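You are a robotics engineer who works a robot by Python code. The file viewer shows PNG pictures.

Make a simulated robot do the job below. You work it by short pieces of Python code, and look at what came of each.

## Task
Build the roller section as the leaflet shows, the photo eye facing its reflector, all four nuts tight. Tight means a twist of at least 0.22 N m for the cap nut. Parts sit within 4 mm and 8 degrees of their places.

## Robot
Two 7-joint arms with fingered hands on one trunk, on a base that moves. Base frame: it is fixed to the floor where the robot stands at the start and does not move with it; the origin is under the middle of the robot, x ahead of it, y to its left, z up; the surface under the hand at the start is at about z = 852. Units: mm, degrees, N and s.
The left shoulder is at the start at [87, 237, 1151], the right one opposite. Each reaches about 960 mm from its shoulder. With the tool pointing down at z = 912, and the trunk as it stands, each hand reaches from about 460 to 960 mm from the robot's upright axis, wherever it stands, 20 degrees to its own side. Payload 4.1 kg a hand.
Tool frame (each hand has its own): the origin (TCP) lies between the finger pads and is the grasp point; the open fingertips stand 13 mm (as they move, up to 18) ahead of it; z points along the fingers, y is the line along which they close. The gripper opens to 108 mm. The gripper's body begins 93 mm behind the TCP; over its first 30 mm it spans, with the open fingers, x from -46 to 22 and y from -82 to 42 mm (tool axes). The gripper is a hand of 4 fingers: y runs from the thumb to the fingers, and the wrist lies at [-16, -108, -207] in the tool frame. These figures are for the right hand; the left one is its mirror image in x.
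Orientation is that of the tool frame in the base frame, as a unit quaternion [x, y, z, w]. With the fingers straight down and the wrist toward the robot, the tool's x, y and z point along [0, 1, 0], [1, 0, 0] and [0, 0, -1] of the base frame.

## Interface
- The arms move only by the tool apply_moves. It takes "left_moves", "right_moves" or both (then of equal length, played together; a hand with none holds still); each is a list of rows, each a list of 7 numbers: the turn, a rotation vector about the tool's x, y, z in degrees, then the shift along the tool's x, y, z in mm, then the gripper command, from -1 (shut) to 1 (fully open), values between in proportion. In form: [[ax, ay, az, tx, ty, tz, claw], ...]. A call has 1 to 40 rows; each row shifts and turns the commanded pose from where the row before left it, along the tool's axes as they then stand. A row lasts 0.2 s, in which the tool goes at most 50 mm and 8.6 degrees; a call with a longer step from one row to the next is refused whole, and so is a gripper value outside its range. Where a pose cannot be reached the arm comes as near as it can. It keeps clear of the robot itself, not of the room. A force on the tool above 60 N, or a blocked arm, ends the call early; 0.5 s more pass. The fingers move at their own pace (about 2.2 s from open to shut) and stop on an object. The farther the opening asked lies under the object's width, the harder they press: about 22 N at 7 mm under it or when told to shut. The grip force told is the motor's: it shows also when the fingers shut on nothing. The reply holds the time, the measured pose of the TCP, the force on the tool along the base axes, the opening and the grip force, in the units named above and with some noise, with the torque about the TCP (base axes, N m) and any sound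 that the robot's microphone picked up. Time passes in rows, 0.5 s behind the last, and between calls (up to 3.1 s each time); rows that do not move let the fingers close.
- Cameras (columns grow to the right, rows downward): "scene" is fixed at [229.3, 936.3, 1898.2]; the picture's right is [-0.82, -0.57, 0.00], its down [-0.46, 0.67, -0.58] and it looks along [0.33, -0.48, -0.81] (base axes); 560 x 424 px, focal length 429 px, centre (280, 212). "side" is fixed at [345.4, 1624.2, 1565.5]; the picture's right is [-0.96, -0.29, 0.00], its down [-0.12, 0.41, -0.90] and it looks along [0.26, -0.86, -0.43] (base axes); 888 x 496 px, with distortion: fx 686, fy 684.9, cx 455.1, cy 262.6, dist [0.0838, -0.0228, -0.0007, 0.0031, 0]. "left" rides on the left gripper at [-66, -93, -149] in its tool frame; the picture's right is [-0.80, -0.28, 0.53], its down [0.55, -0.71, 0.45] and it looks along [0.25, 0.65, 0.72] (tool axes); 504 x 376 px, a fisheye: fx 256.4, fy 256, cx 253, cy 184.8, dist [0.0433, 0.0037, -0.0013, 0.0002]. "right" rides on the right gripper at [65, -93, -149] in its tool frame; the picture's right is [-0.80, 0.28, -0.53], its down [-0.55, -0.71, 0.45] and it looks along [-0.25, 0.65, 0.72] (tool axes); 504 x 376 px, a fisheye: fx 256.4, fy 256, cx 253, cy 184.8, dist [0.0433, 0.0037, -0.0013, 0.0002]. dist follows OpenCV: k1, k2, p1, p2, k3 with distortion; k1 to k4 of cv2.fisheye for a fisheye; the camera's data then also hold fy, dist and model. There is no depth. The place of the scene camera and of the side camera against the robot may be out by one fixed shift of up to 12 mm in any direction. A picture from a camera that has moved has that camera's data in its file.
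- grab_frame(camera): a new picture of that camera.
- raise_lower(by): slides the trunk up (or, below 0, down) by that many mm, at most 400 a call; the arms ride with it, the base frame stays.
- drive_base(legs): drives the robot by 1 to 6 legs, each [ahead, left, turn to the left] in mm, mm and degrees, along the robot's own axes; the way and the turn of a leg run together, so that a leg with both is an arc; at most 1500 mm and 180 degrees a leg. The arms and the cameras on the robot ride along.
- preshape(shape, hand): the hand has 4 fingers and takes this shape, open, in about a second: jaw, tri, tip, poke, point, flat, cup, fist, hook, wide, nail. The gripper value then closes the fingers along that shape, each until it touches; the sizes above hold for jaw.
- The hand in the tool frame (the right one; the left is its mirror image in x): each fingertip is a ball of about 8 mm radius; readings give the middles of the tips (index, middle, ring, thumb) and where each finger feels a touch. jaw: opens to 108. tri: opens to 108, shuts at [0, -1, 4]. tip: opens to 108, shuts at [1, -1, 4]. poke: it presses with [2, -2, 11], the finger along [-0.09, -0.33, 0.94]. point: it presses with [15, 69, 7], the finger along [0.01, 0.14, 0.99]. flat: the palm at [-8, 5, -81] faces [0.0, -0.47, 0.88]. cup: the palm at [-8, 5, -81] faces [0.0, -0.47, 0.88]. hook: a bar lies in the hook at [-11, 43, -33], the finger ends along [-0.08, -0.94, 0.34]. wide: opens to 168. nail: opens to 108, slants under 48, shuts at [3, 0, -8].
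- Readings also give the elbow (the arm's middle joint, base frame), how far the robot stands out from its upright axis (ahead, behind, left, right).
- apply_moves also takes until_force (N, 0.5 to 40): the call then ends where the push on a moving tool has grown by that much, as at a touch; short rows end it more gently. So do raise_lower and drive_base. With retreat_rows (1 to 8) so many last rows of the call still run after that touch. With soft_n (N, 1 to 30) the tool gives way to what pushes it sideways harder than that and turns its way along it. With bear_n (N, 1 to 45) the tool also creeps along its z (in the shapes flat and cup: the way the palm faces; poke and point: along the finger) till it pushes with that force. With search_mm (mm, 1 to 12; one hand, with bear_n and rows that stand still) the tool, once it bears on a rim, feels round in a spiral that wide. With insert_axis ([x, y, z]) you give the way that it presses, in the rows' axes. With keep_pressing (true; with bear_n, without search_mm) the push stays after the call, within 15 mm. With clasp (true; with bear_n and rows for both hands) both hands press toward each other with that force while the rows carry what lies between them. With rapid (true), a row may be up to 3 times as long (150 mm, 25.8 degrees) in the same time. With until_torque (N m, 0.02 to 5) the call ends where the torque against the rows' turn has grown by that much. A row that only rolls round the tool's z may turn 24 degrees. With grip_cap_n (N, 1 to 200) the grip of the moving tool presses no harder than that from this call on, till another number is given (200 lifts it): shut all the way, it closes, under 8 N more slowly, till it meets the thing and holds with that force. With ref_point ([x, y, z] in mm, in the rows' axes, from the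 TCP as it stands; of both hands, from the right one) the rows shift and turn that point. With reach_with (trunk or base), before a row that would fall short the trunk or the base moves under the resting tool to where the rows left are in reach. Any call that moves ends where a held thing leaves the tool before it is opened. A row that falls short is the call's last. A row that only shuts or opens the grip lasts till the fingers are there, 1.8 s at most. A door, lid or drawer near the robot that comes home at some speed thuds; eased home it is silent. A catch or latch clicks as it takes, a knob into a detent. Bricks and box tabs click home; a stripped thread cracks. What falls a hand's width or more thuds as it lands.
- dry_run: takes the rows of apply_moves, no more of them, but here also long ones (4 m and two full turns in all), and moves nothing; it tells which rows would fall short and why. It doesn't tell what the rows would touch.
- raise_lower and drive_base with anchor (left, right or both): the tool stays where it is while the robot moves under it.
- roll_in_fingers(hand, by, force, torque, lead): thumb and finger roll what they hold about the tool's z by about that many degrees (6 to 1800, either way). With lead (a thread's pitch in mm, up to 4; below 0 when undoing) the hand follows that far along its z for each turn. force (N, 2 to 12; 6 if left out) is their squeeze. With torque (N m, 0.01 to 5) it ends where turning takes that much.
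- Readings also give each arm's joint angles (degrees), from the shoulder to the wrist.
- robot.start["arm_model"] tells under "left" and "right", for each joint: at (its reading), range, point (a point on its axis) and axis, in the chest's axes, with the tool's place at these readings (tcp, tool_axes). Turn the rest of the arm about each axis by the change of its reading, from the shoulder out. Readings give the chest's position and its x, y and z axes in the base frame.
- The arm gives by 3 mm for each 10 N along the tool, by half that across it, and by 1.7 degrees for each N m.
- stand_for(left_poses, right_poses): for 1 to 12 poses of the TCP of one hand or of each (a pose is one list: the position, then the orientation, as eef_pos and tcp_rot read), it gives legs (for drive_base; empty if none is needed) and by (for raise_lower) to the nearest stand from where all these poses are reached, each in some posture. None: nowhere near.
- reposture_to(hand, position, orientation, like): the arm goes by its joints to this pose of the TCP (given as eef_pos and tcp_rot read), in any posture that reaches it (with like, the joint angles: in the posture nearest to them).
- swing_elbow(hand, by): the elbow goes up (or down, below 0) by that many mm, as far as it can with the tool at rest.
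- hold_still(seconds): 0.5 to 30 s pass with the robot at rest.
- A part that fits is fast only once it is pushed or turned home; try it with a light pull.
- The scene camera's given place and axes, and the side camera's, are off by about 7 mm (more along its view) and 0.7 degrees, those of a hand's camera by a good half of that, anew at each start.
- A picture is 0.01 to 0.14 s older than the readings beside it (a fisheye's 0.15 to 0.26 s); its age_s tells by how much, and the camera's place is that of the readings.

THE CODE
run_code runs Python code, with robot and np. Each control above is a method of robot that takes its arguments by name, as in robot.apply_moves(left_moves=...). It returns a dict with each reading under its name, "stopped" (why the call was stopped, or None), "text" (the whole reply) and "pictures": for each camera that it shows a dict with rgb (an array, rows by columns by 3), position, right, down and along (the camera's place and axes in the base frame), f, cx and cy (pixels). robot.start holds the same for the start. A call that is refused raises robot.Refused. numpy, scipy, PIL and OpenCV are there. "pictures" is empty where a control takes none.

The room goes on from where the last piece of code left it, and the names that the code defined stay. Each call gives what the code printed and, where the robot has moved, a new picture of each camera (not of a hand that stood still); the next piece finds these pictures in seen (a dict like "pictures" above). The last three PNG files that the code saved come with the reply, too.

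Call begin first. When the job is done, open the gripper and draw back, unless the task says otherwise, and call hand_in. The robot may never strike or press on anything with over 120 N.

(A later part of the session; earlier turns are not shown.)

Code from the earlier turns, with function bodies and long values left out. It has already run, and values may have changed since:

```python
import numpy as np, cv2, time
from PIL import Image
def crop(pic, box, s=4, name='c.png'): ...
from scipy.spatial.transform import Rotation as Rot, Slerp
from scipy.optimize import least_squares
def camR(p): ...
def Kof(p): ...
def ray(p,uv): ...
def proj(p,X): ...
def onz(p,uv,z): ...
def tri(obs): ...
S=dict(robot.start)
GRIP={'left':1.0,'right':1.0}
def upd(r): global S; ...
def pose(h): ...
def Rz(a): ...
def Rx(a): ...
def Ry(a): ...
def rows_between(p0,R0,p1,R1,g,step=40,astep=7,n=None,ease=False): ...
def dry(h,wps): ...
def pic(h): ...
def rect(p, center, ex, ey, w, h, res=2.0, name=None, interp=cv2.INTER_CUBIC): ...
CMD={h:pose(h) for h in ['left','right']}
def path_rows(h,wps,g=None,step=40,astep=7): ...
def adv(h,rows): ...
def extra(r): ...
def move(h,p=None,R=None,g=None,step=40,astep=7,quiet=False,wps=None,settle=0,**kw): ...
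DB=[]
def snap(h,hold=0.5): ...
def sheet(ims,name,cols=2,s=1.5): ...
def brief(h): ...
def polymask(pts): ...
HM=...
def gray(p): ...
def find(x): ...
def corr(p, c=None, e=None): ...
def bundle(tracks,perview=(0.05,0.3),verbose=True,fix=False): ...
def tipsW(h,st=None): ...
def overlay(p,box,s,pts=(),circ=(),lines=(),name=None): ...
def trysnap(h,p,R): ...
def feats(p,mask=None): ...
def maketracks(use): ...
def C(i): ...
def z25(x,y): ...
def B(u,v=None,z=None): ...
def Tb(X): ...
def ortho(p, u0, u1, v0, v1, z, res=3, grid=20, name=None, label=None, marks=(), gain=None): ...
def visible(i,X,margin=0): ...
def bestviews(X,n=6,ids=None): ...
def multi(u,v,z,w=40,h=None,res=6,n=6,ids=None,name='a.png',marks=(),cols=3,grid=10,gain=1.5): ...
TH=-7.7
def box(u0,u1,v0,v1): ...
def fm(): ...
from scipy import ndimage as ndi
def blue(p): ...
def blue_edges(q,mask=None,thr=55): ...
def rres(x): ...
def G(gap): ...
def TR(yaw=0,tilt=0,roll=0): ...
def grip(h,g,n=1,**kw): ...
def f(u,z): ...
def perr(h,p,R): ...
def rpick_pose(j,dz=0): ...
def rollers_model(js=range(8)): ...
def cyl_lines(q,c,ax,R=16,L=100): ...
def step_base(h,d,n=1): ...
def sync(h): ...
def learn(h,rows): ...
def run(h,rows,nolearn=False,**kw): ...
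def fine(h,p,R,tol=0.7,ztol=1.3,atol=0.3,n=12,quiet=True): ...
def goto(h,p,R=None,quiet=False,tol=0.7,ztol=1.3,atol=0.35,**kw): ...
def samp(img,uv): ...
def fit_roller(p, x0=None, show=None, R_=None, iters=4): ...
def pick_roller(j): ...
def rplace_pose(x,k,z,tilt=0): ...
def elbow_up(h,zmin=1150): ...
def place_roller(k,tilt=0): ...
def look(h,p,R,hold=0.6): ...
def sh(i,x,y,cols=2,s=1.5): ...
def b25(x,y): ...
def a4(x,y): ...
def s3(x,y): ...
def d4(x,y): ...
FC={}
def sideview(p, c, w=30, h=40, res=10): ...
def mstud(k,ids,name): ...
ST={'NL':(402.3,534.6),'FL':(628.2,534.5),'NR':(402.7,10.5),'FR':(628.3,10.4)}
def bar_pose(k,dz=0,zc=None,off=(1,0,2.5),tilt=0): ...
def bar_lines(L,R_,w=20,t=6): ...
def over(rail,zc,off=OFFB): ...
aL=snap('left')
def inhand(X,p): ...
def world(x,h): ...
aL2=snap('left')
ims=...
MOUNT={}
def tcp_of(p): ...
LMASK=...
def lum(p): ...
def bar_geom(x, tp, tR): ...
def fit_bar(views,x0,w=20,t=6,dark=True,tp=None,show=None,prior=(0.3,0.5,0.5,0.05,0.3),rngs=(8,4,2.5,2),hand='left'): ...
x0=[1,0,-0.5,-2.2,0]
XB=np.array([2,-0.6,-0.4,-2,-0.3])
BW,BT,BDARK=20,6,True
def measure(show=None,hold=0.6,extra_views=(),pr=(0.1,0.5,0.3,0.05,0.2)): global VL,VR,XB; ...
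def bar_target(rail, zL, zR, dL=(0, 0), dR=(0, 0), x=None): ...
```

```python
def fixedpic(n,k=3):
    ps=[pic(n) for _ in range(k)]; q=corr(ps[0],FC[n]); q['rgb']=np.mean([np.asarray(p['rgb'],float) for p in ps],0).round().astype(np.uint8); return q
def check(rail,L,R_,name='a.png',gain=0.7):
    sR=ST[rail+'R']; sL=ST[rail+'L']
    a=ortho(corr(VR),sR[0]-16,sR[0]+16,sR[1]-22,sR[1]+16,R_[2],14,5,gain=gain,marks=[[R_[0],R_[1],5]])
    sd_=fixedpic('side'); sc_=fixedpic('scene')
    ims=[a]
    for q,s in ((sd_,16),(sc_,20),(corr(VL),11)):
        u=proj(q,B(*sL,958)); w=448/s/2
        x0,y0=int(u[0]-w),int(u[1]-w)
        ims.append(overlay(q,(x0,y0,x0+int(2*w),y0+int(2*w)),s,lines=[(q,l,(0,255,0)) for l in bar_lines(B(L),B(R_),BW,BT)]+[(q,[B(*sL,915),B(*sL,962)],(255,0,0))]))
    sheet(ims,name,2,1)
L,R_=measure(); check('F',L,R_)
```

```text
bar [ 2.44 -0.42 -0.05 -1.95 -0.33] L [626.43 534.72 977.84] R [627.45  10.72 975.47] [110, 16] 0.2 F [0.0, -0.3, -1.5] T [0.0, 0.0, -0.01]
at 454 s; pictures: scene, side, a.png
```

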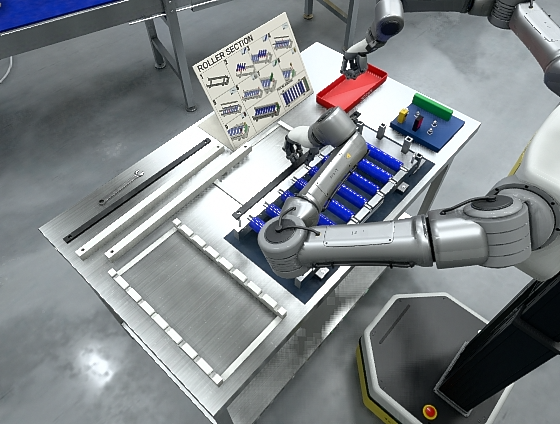

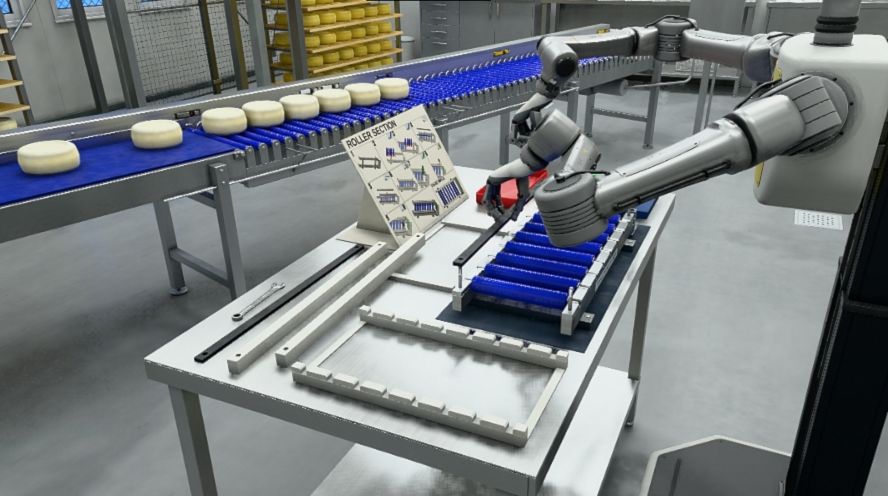

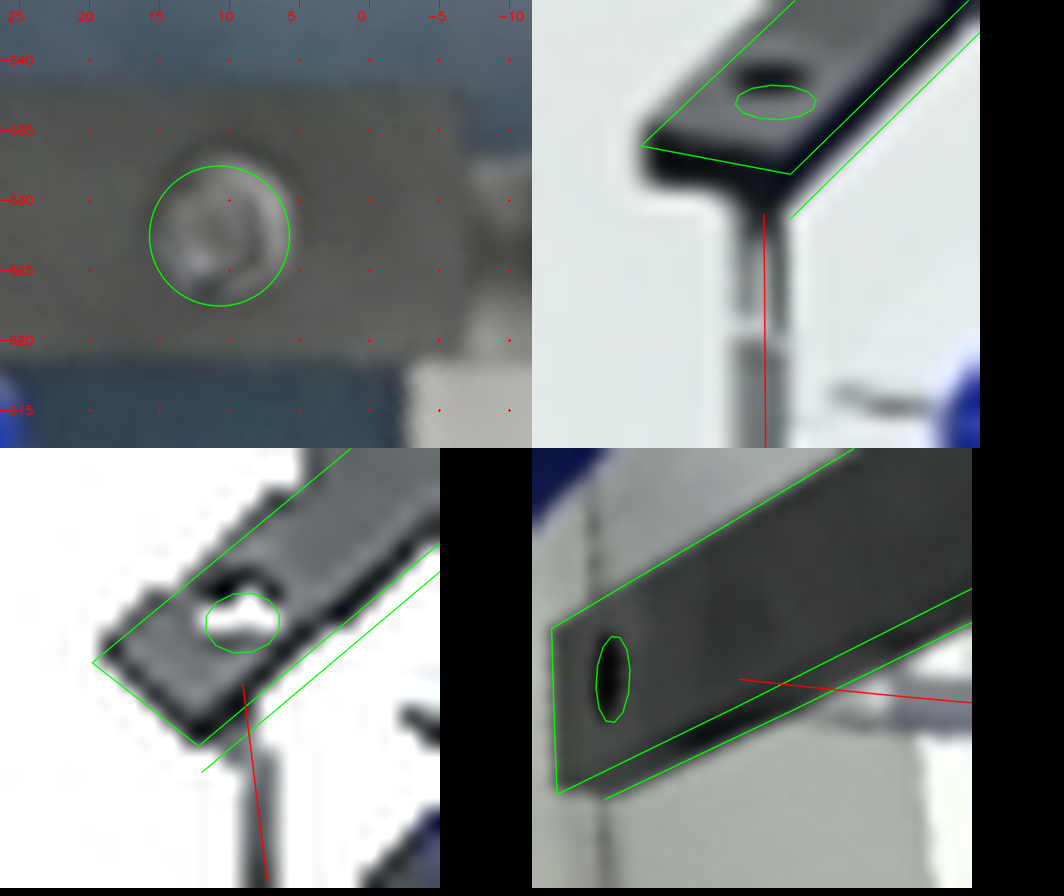

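```python
def bar_to(rail,zL,zR,keepR=False,dL=(0,0),dR=(0,0),step=1.5,uf=3.5,**kw):
    p,R=bar_target(rail,zL,zR,dL,dR)
    if keepR:
        # keep the commanded turn: only shift
        Rm=tcp_of(VL)[1]; p=p+R.apply(XB[:3])-Rm.apply(XB[:3]); R=CMD['left'][1]
    rows=path_rows('left',[(p,R)],step=step,astep=0.3)
    r=run('left',rows,until_force=uf,nolearn=True,**kw)
    print('moved',Tb(pose('left')[0]),'stop' if r['stopped'] else '',S['left_wrist_force'],S['left_ft_torque'],extra(r)[:150])
    return r
bar_to('F',973.5,971,keepR=True,dR=(-0.3,0.3),dL=(-0.3,0.3))
L,R_=measure()
bar_to('F',963.5,961,keepR=True,dR=(-0.3,0.3),dL=(-0.3,0.3))
L,R_=measure(); check('F',L,R_)
```

```text
moved [627.67 270.13 971.3 ]  [-0.8, 0.1, -0.8] [-0.04, -0.04, 0.02] 
bar [ 3.42 -0.78 -0.53 -1.82 -0.13] L [627.89 535.46 972.52] R [627.56  11.46 972.55] [109, 14] 0.19 F [0.8, -0.6, -2.2] T [0.0, 0.01, 0.03]
moved [629.73 269.81 960.7 ]  [-0.4, -0.3, -1.3] [0.01, -0.01, -0.01] 
bar [ 3.16 -0.97 -1.04 -1.54 -0.57] L [629.58 535.16 964.49] R [626.69  11.19 960.21] [107, 14] 0.2 F [1.1, 0.0, -1.4] T [-0.01, -0.03, 0.01]
at 459 s; pictures: scene, left, side, a.png
```

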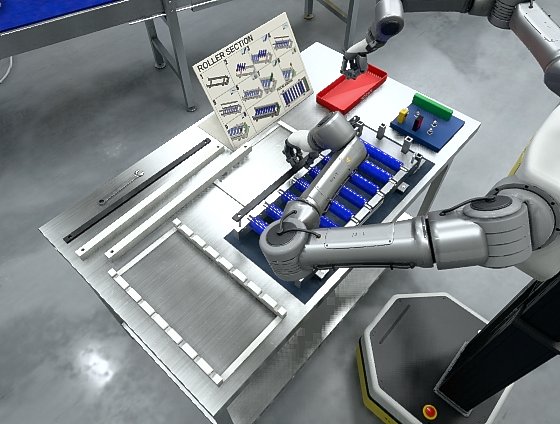

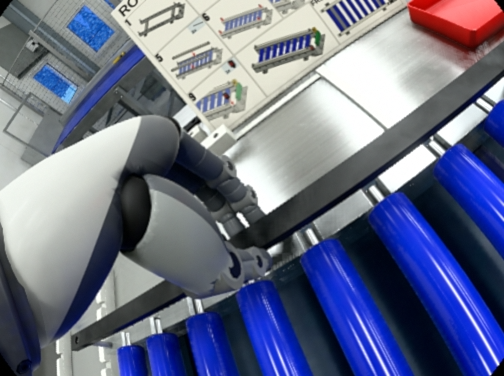

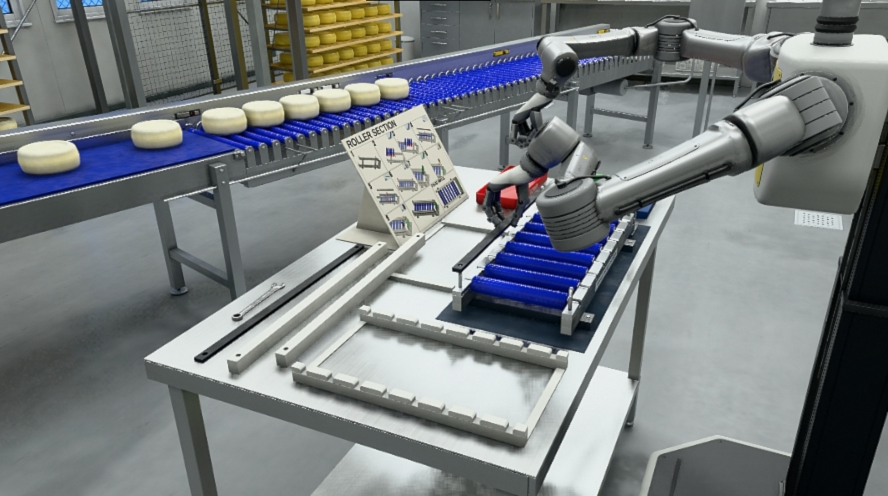

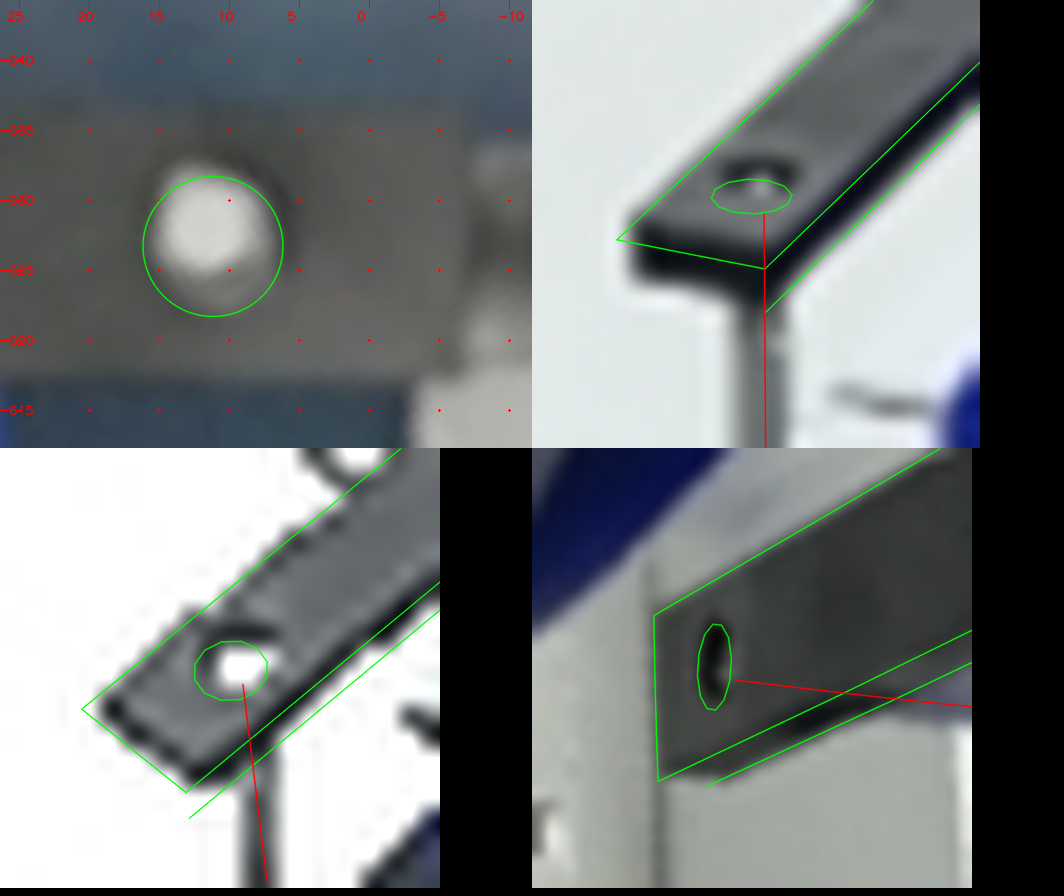

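```python
p,R=CMD['left']; 
r=run('left',path_rows('left',[(p+[0,0,-20],R)],step=3),until_force=5,nolearn=True); print(Tb(pose('left')[0]),r['stopped'])
L,R_=measure()
if not r['stopped']:
    p,R=CMD['left']; r=run('left',path_rows('left',[(p+[0,0,-27],R)],step=2.5),until_force=5,nolearn=True); print(Tb(pose('left')[0]),r['stopped'])
    L,R_=measure(); check('F',L,R_)
```

```text
[628.76 269.48 951.7 ] stopped in row 6 (left hand): the force on the tool changed by as much as was asked; the commanded pose now lies on the row's line, as far along as the tool got
bar [ 3.63 -0.64 -0.53 -1.52  0.17] L [629.91 534.89 952.37] R [626.73  10.9  954.69] [111, 15] 0.2 F [1.2, 1.1, 1.5] T [-0.02, -0.03, 0.01]
at 461 s; pictures: scene, left, side
```

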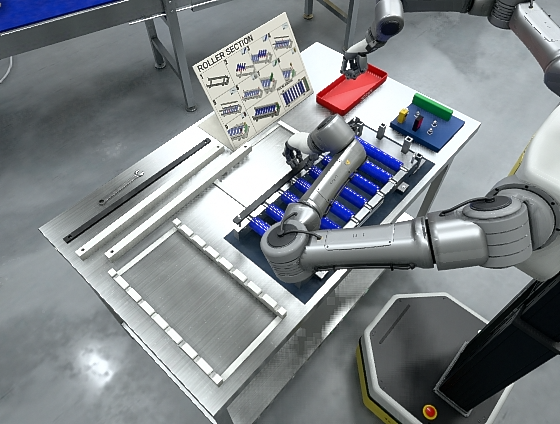

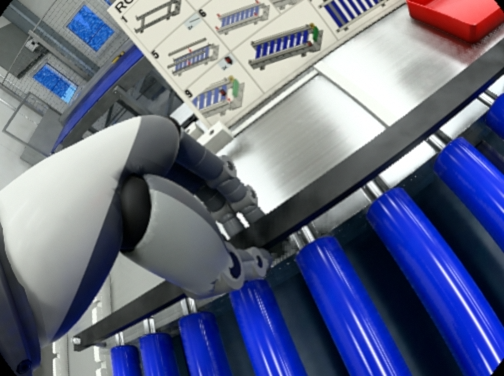

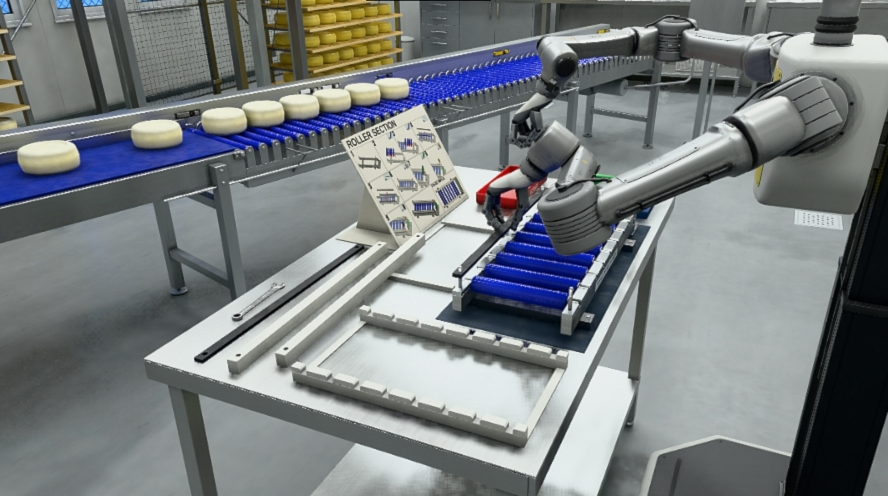

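```python
def meanF(h,t=0.8):
    r=upd(robot.hold_still(seconds=t)); return np.array(r.get(h+'_mean force',r[h+'_wrist_force']))
def slide_down(h,zend,w,dz=5,uf=6,nmax=12,gain=0.15):
    for i in range(nmax):
        F=meanF(h); p,R=CMD[h]; z=pose(h)[0][2]
        print(' z',round(z,1),Tb(pose(h)[0])[:2],'F',Tb(F),S[h+'_ft_torque'])
        if z<zend+0.8: return True
        if F[2]+w>5: return False
        d=np.r_[np.clip(F[:2]*gain,-0.8,0.8),-min(dz,p[2]-zend+0.5)]
        r=run(h,path_rows(h,[(p+d,R)],step=2),until_force=uf,nolearn=True)
        if r['stopped']: print('  stop')
print(slide_down('left',917,1.2))
L,R_=measure(); check('F',L,R_)
```

```text
z 951.7 [628.76 269.48] F [1.01 0.54 0.49] [-0.02, 0.01, 0.03]
  stop
 z 951.7 [628.98 269.4 ] F [0.42 0.43 0.25] [-0.01, 0.02, 0.02]
  stop
 z 951.7 [628.35 269.52] F [0.58 0.03 0.43] [-0.02, 0.03, 0.05]
 z 945.6 [627.12 269.66] F [ 0.87  1.21 -1.56] [0.0, -0.01, 0.0]
 z 941.5 [628.57 270.16] F [ 0.76  1.39 -0.51] [0.05, -0.04, 0.01]
 z 936.1 [628.43 268.93] F [ 0.63  1.33 -0.47] [-0.01, 0.01, 0.02]
 z 931.0 [626.85 270.23] F [ 1.3   1.2  -0.47] [-0.04, -0.01, 0.01]
 z 925.3 [628.5  269.94] F [-0.24  0.15 -1.3 ] [-0.05, -0.01, 0.04]
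 z 923.5 [628.16 269.49] F [0.31 1.13 3.67] [0.01, -0.04, 0.01]
  stop
 z 923.9 [628.81 269.89] F [ 0.44 -0.13  1.12] [-0.03, -0.01, 0.0]
  stop
 z 921.6 [629.25 270.35] F [0.15 0.74 0.49] [0.0, 0.03, 0.02]
  stop
 z 921.5 [629.66 270.3 ] F [0.73 1.05 0.29] [0.0, 0.0, 0.03]
  stop
None
bar [ 2.97 -1.45 -1.73 -1.62  0.25] L [627.91 535.3  923.05] R [625.93  11.31 926.28] [105, 21] 0.21 F [1.1, -1.3, -0.1] T [0.0, -0.04, 0.04]
at 486 s; pictures: scene, left, side, a.png
```

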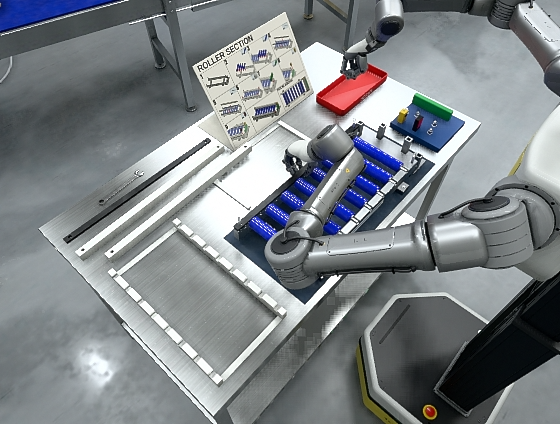

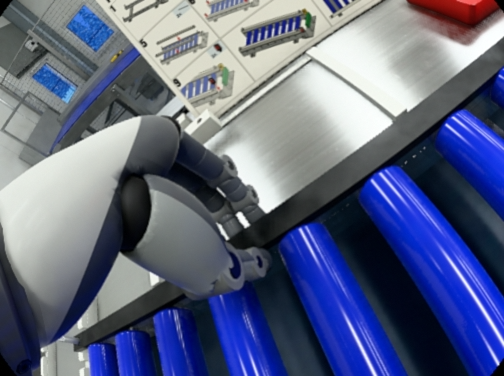

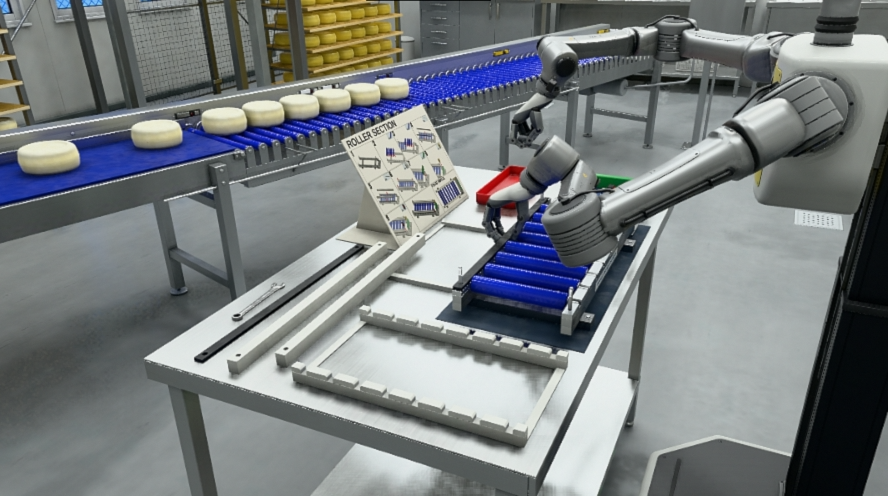

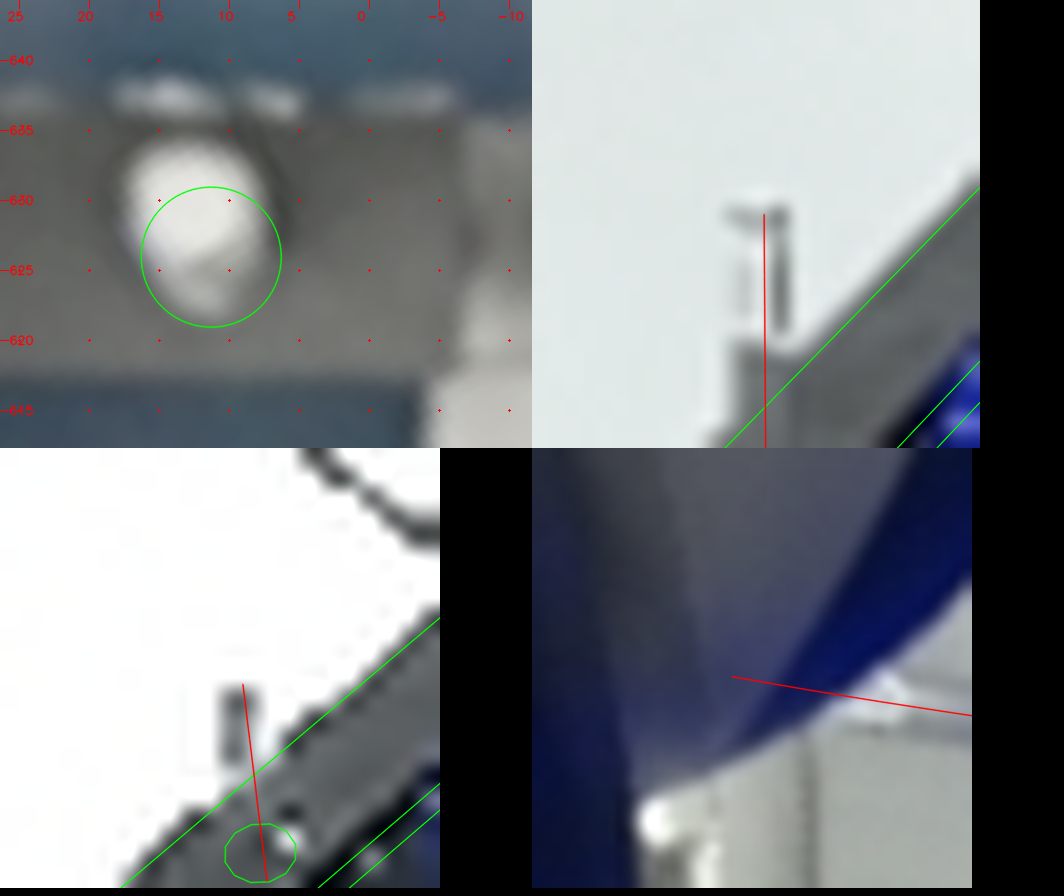

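```python
grip('left',G(30),2)
move('left',CMD['left'][0]+[0,0,30],step=6,quiet=True)
move('left',B(600,300,1030),TR(0,0))
a=snap('left'); b=snap('right',0)
print(fit_bar([a,b],[0,0,0,0,0],tp=(B(628.3,272.5,921),TR()),show='a.png',prior=(0.1,0.1,0.1,0.05,0.05),rngs=(3,2,2)))
crop(fixedpic('side'),(420,170,660,350),5,'b.png')
```

```text
left t=487.6 pos=[658.5 183.5 920.4] eul=[ 0.01 -0.16 -9.66] F=[0.2, 0.3, 0.2] T=[-0.03, -0.01, 0.05] gap=29.6 gf=0.0 elb=[ 453.  542. 1112.] stop=None [[-9.0, 22.5, 4.2], [9.7, 22.4, 3.6], [26.7, 22.9, 0.0], [1.3, -22.8, 3.5]] 
left t=489.9 pos=[ 635.1  217.8 1029.3] eul=[-0.18  0.31 -7.87] F=[-0.5, -0.4, 0.5] T=[0.04, 0.01, 0.01] gap=29.4 gf=0.0 elb=[ 455.  577. 1167.] stop=None 
(array([ 1.12, -1.47, -2.98,  0.27,  0.59]), array([628.06, 535.6 , 921.28]), array([625.6 ,  11.63, 926.68]), [114, 29], 0.23)
at 490 s; pictures: scene, left, side, a.png, b.png
```

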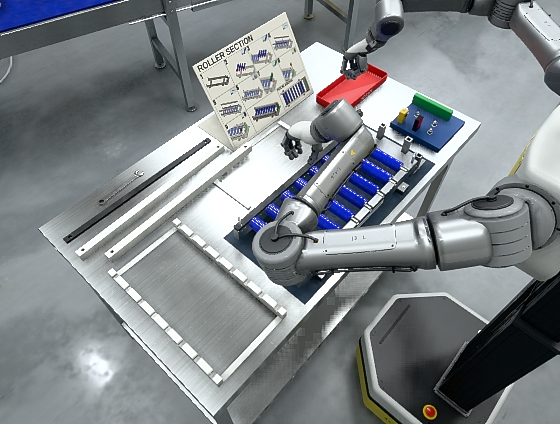

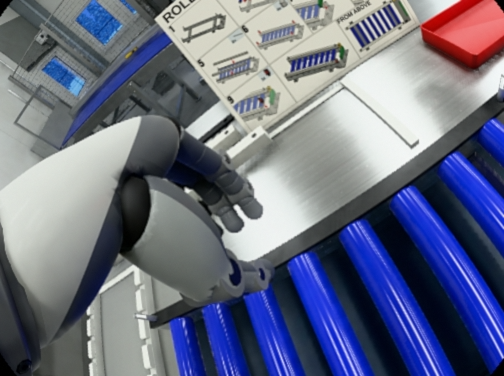

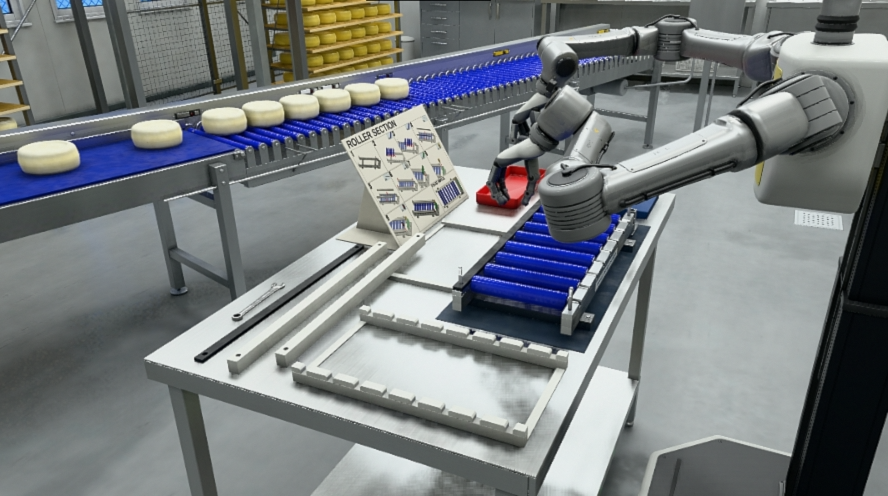

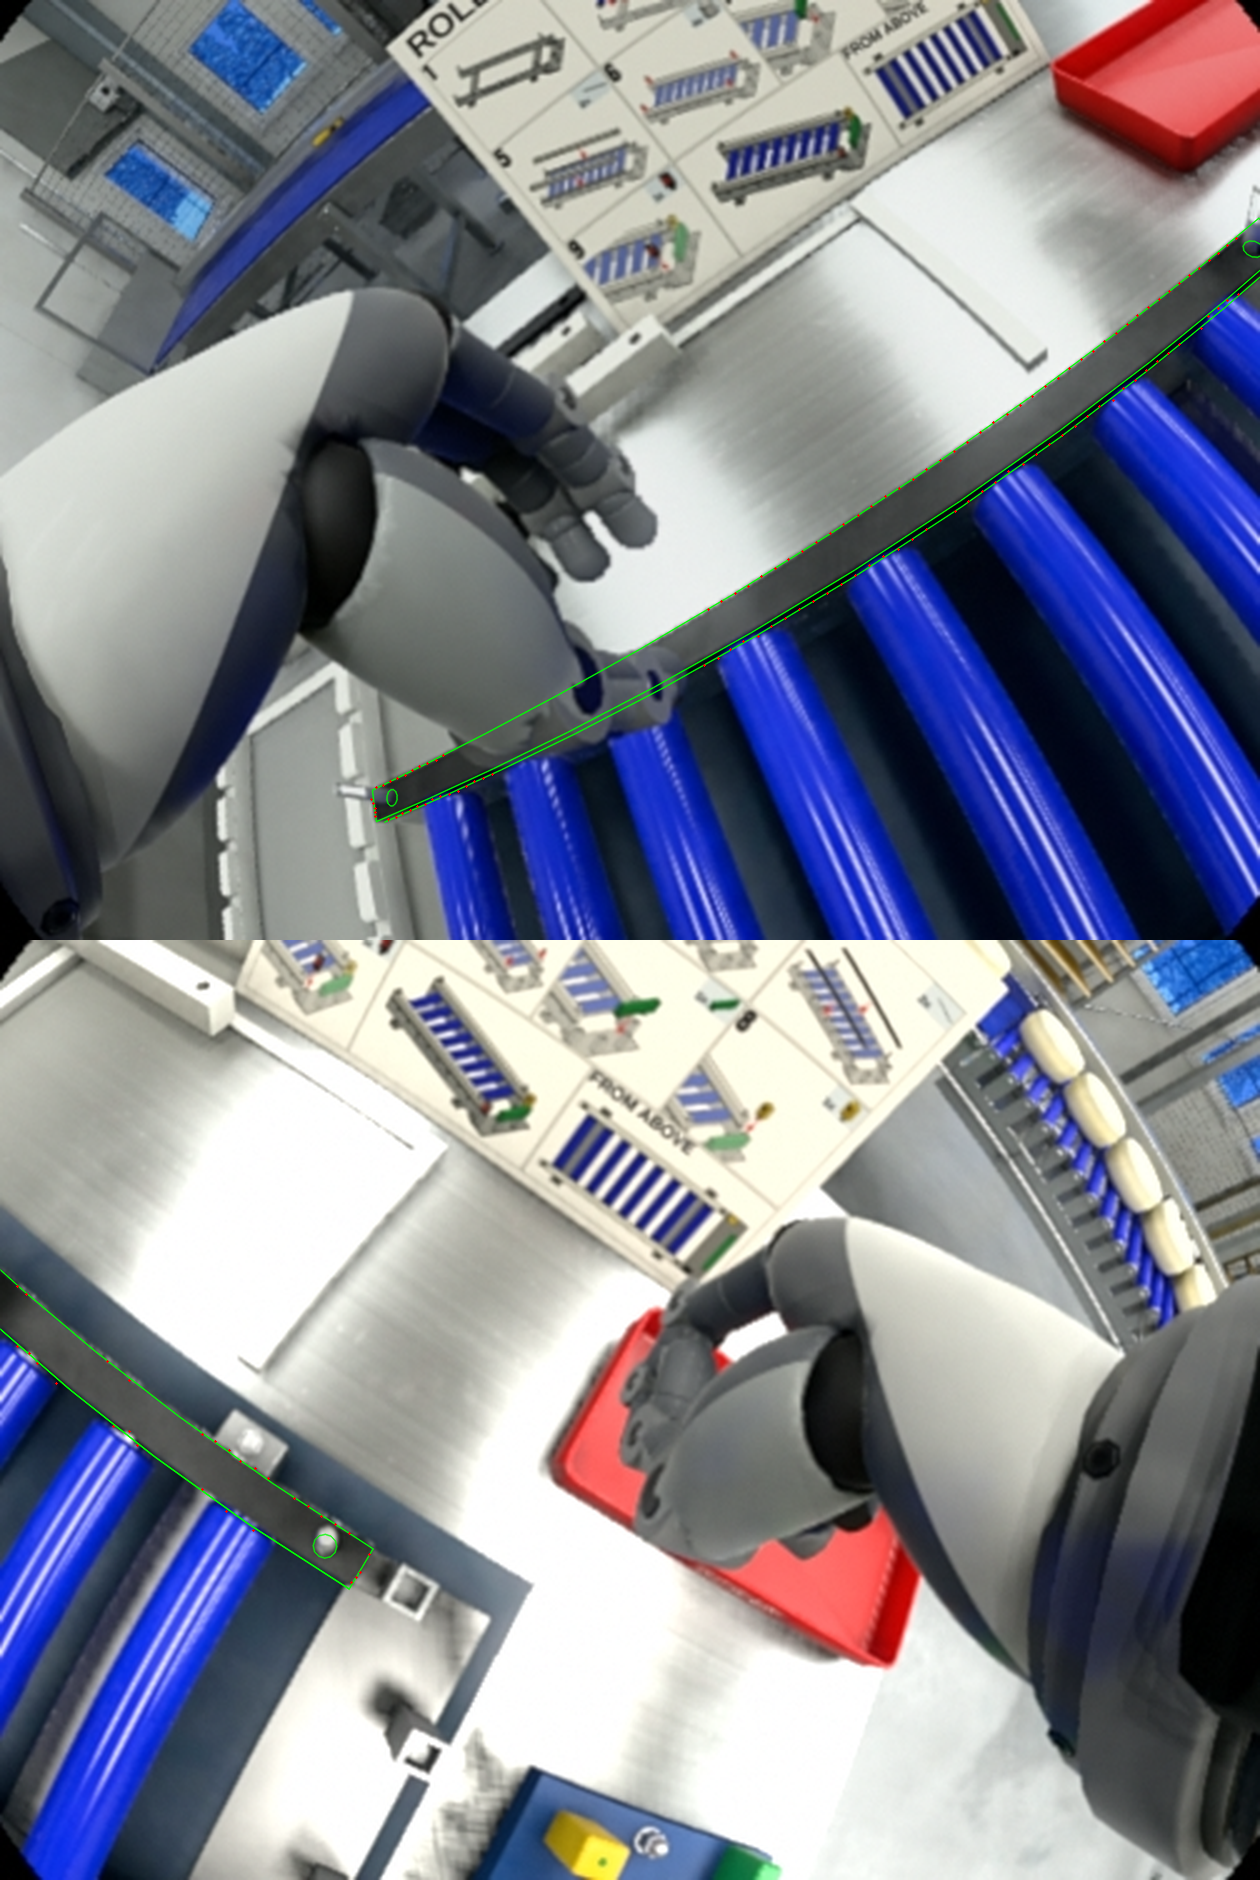

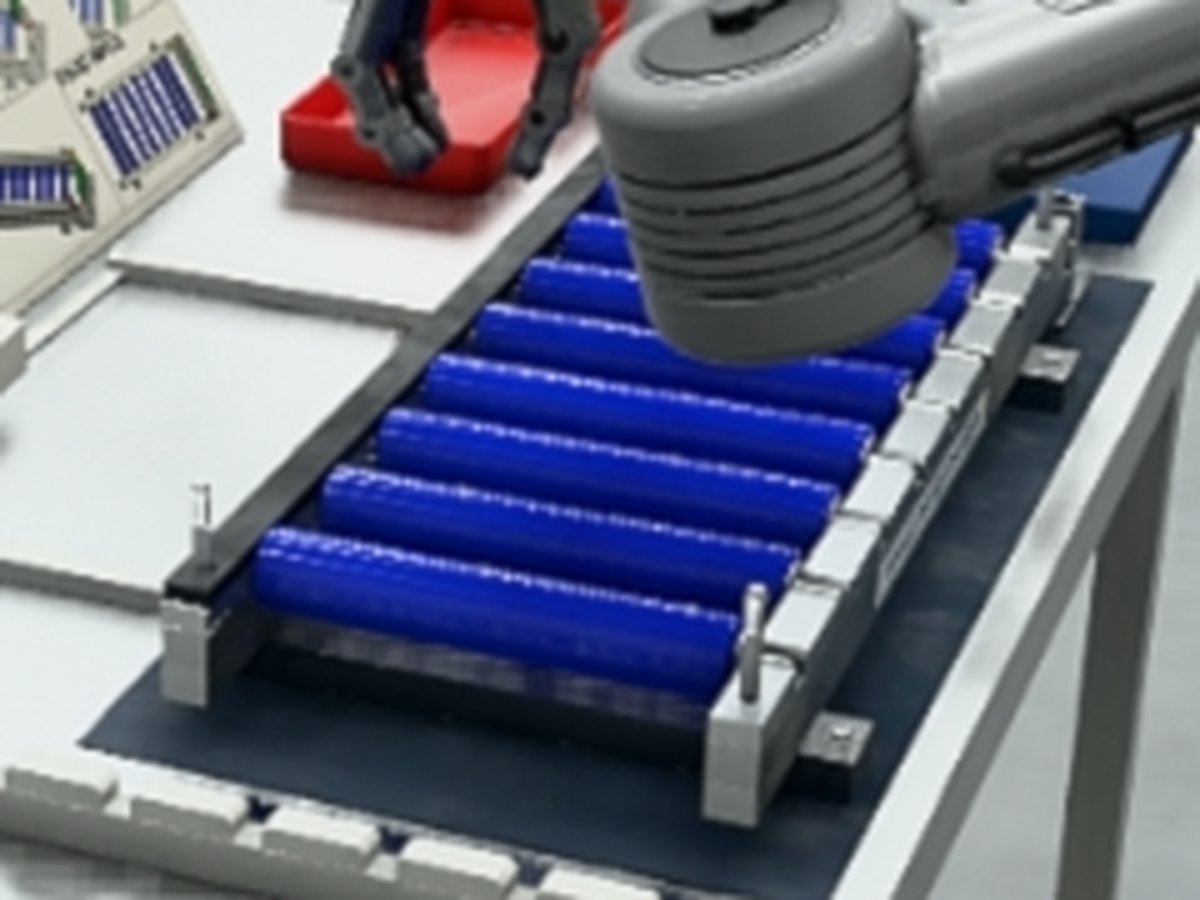

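```python
move('left',B(620,420,1060),TR(),quiet=True)
move('right',B(640,-120,1050),TR(10,0),quiet=True)
a=look('right',B(620,-160,1010),TR(25,-20,25))
q=corr(a); print(Tb(q['position']))
L,R_=B(*ST['FL'],921),B(*ST['FR'],921)
u=proj(q,R_); x0,y0=max(0,int(u[0]-70)),max(0,int(u[1]-70))
sheet([overlay(a,(x0,y0,x0+130,y0+130),6),overlay(a,(x0,y0,x0+130,y0+130),6,lines=[(q,l,(0,255,0)) for l in bar_lines(L,R_)])],'a.png',2,1)
```

```text
skip [ 620. -160. 1010.] right hand would fall short: row 2 (row 2: joint 7 at its end (1 is at the shoulder); short by 29.0 mm and 18.0 degrees; another posture of the arm reaches the last pose; with reach_with the robot looks for a place from which the 
Traceback (most recent call last):
  File "code53", line 5, in <module>
    q=corr(a); print(Tb(q['position']))
  File "code12", line 6, in corr
    q=dict(p); p0=p.get('raw',p); q['raw']=p0 if 'raw' in p else {k:p[k] for k in ('position','right','down','along')}
TypeError: 'NoneType' object is not iterable
at 493 s; pictures: scene, right, left, side
```

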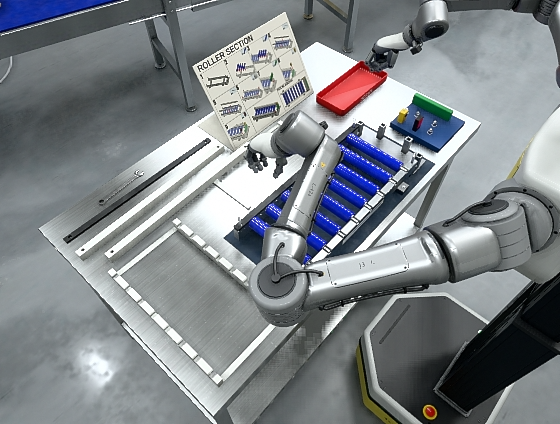

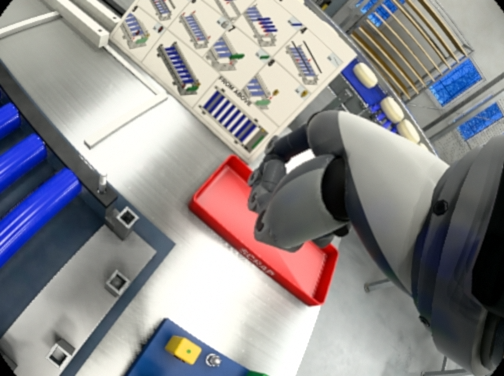

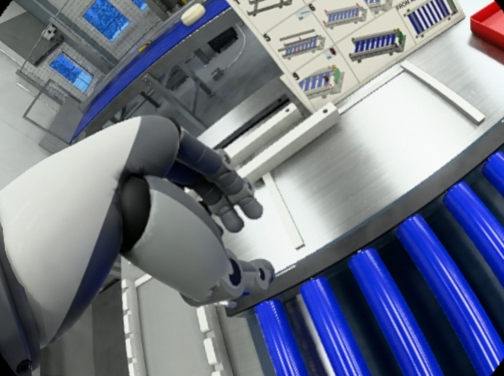

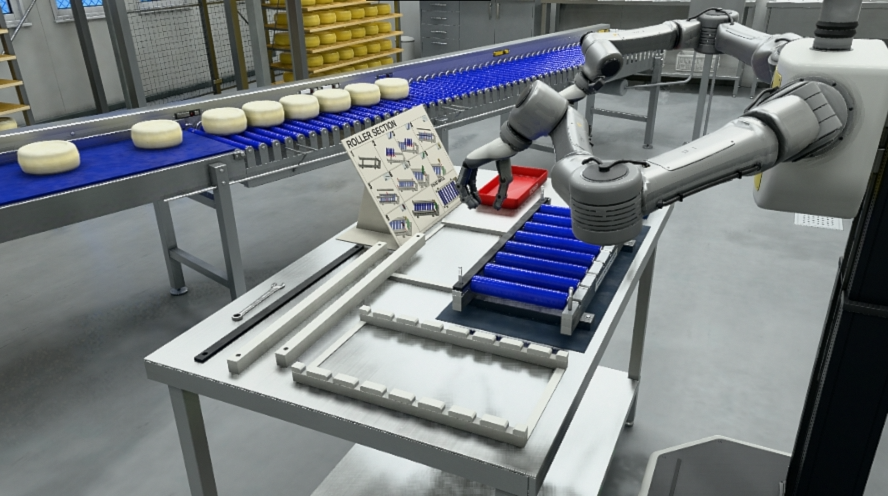

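```python
a=look('right',B(540,-90,990),TR(5,-15))
q=corr(a); print(Tb(q['position']))
L,R_=B(*ST['FL'],921),B(*ST['FR'],921)
u=proj(q,R_); x0,y0=max(0,int(u[0]-80)),max(0,int(u[1]-70))
sheet([overlay(a,(x0,y0,x0+110,y0+110),7),overlay(a,(x0,y0,x0+110,y0+110),7,lines=[(q,l,(0,255,0)) for l in bar_lines(L,R_)])],'a.png',2,1)
Image.fromarray((255*(np.array(Image.open('a.png'))/255.)**0.6).astype(np.uint8)).save('a.png')
```

```text
92 elb [ 196. -443. 1273.]
[ 394.88  -40.05 1114.36]
at 495 s; pictures: scene, right, side, a.png
```

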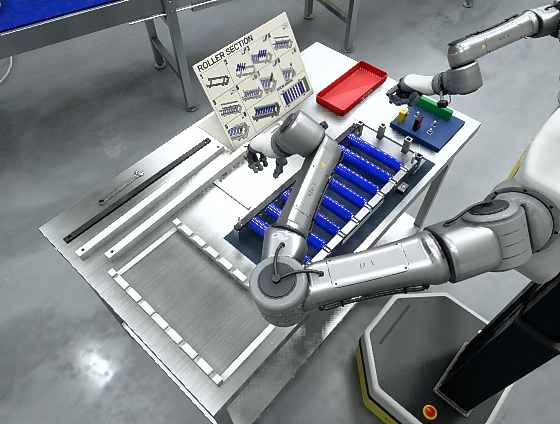

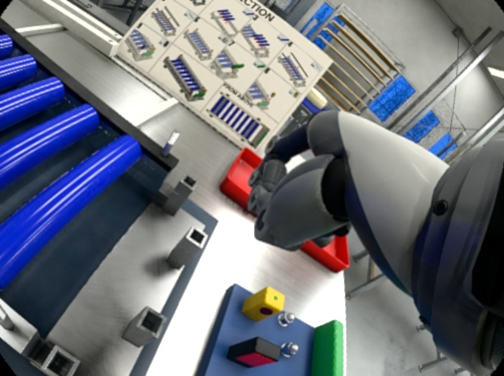

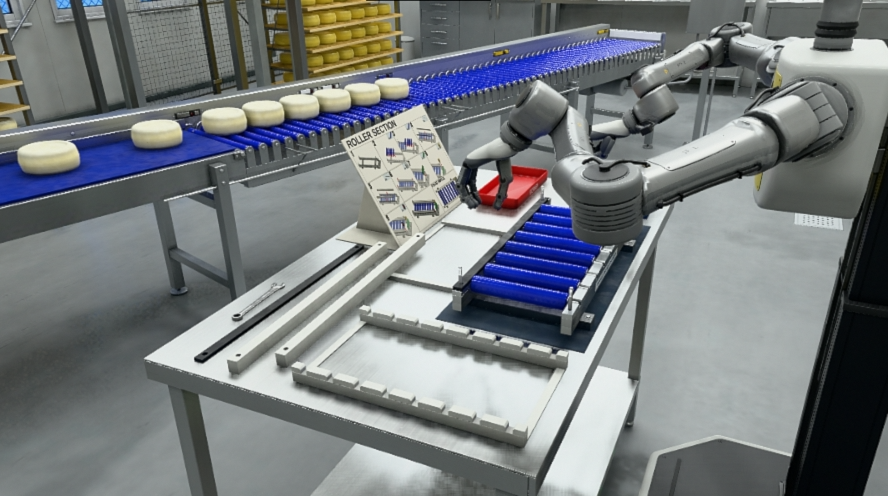

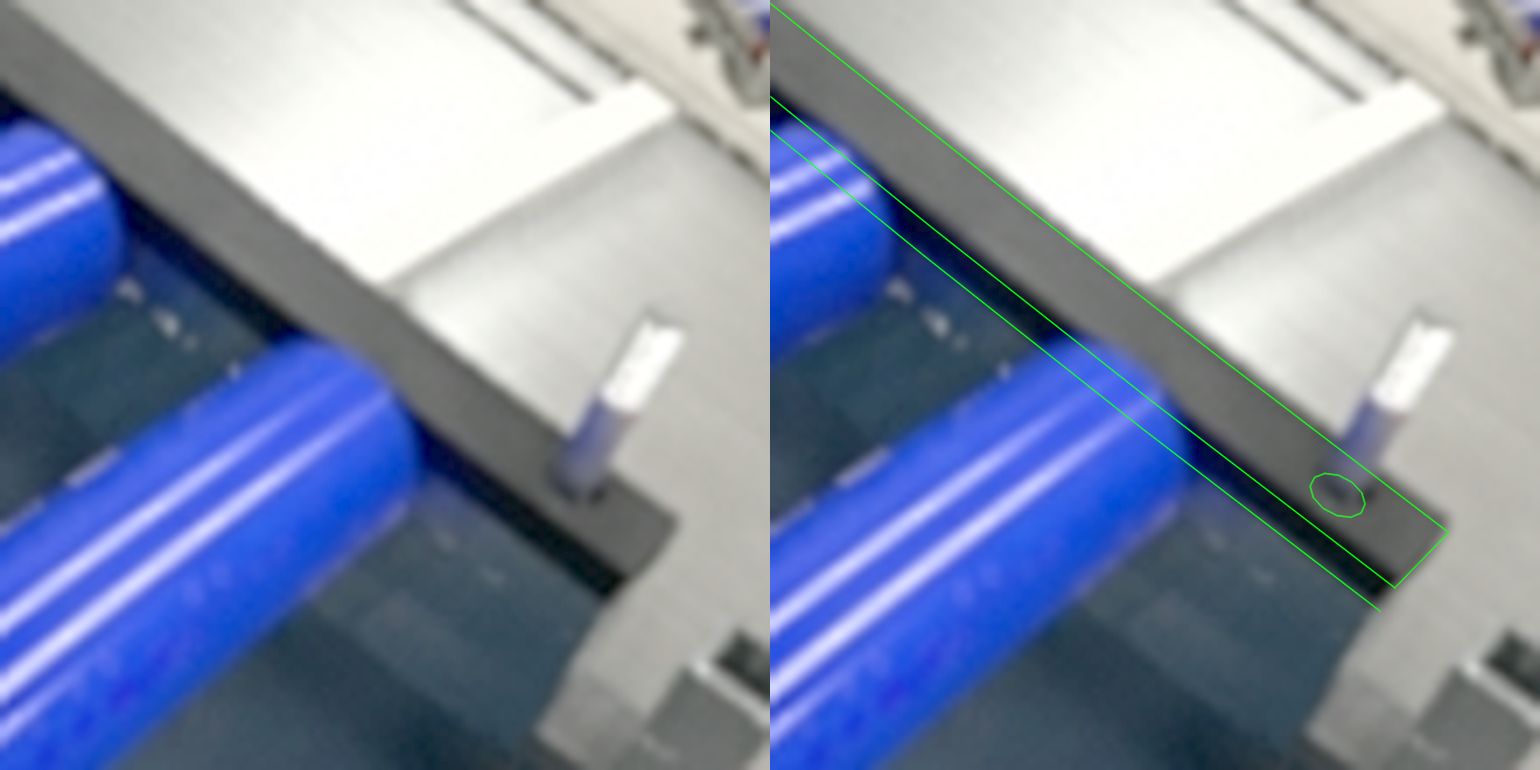

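```python
def drive_to(u,v,yaw,order='both'):
    x,y,hd=S['robot x, y, heading']; t=B(u,v,0); d=Rz(-hd).apply([t[0]-x,t[1]-y,0]); dt=TH+yaw-hd
    legs=[[float(d[0]),float(d[1]),0]]
    if abs(dt)>0.5: legs.append([0,0,float(dt)])
    if order=='turn' and abs(dt)>0.5:
        d=Rz(-hd-dt).apply([t[0]-x,t[1]-y,0]); legs=[[0,0,float(dt)],[float(d[0]),float(d[1]),0]]
    r=upd(robot.drive_base(legs=legs)); sync('left'); sync('right')
    x,y,hd=S['robot x, y, heading']; print('base',Tb([x,y,0])[:2],round(hd-TH,1),r['stopped'],extra(r)); return r
move('right',B(500,-130,1130),TR(0,0),quiet=True)
move('left',B(600,450,1100),TR(10),quiet=True)
drive_to(20,330,-33)
print(brief('left')); print(brief('right'))
print(dry('left',[(B(800,600,1060),TR()),bar_pose('b2',100,855),bar_pose('b2',0,855),bar_pose('b2',150,855),(B(750,500,1030),TR()),(B(706,277,1000),TR()),(B(706,277,870),TR())]))
```

```text
base [ 23.59 333.06] -33.2 None 
left t=500.8 pos=[ 701.8  144.1 1099.1] eul=[ -0.16  -0.04 -31.18] F=[-0.2, -0.7, 0.1] T=[0.0, 0.03, 0.01] gap=29.4 gf=0.0 elb=[ 656.  550. 1229.] stop=None
right t=500.8 pos=[ 243.7 -224.8 1130.1] eul=[  0.06  -0.15 -40.97] F=[-0.7, 0.1, 0.3] T=[-0.01, -0.01, 0.0] gap=0.0 gf=0.1 elb=[-175. -252. 1367.] stop=None
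every row is in reach
left fingertips at the last pose, as now bent (base frame): [[758.0, 168.0, 866.0], [760.0, 187.0, 866.0], [763.0, 204.0, 870.0], [714.0, 184.0, 867.0]]
at 501 s; pictures: scene, right, left, side
```

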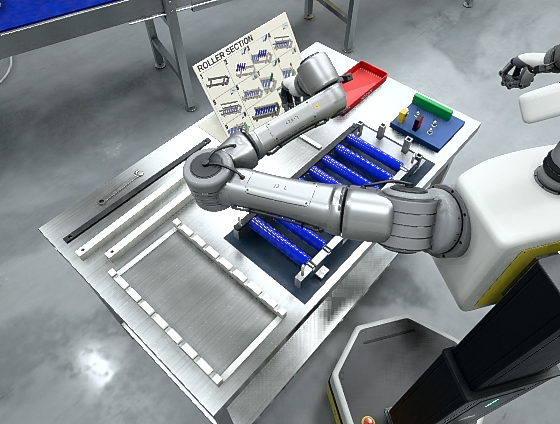

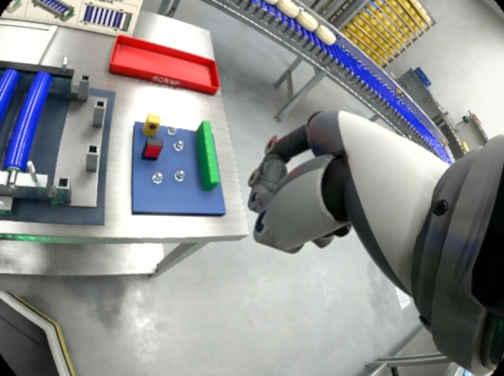

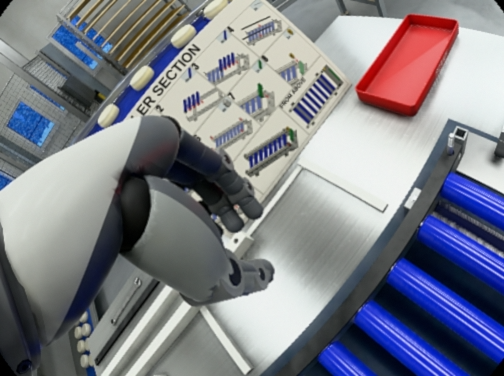

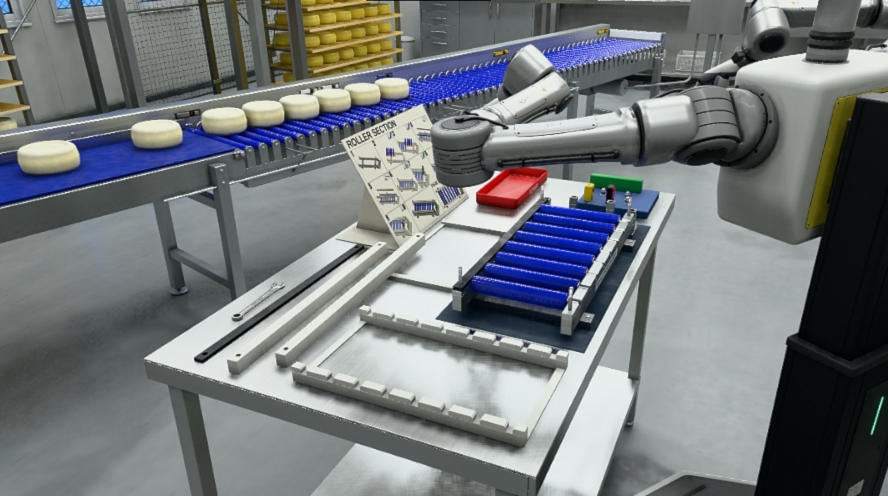

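```python
move('left',B(780,600,1060),TR(),quiet=True)
upd(robot.preshape(shape='tri',hand='left')); GRIP['left']=1
grip('left',G(29),2)
move('left',*bar_pose('b2',110,855),quiet=True); elbow_up('left',1150)
a=snap('left')
print(fit_bar([a],[0,0,0,0,0],tp=(B(996.5,602.6,858),TR()),prior=(0.1,0.1,1,0.05,1),rngs=(4,2,2)))
goto('left',*bar_pose('b2',30,855),tol=0.9)
a=snap('left'); 
print(fit_bar([a],[0,0,0,0,0],tp=(B(996.5,602.6,858),TR()),prior=(0.1,0.1,1,0.05,1),rngs=(4,2,2),show='a.png'))
print(Tb(tipsW('left')))
```

```text
left t=507.0 pos=[ 851.8  490.1 1061. ] eul=[ 0.16  0.01 -7.7 ] F=[-0.7, 0.6, 0.7] T=[0.01, -0.04, 0.0] gap=28.2 gf=0.0 elb=[ 510.  711. 1431.] stop=None [[-9.8, 22.1, 3.3], [9.2, 21.3, 4.0], [27.9, -7.8, -60.3], [0.4, -22.4, 4.0]] 
(array([ 3.9 ,  0.06,  5.11, -0.07, -0.19]), array([996.25, 868.5 , 853.75]), array([996.86, 344.5 , 852.02]), [145], 0.19)
goto left True T [996.97 602.41 887.9 ] err [-0.55 -0.69 -0.4 ] [-0.16  0.01 -0.12] elb [ 633.  580. 1165.] gap 28.3 tries 0
(array([ 2.39, -0.11,  0.1 ,  0.03,  0.06]), array([996.55, 866.99, 857.63]), array([996.24, 342.99, 858.17]), [113], 0.19)
[[1019.05  592.82  885.07]
 [1018.25  611.82  884.42]
 [ 989.16  630.34  948.78]
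 [ 974.55  603.02  884.41]]
at 512 s; pictures: scene, left, side, a.png
```

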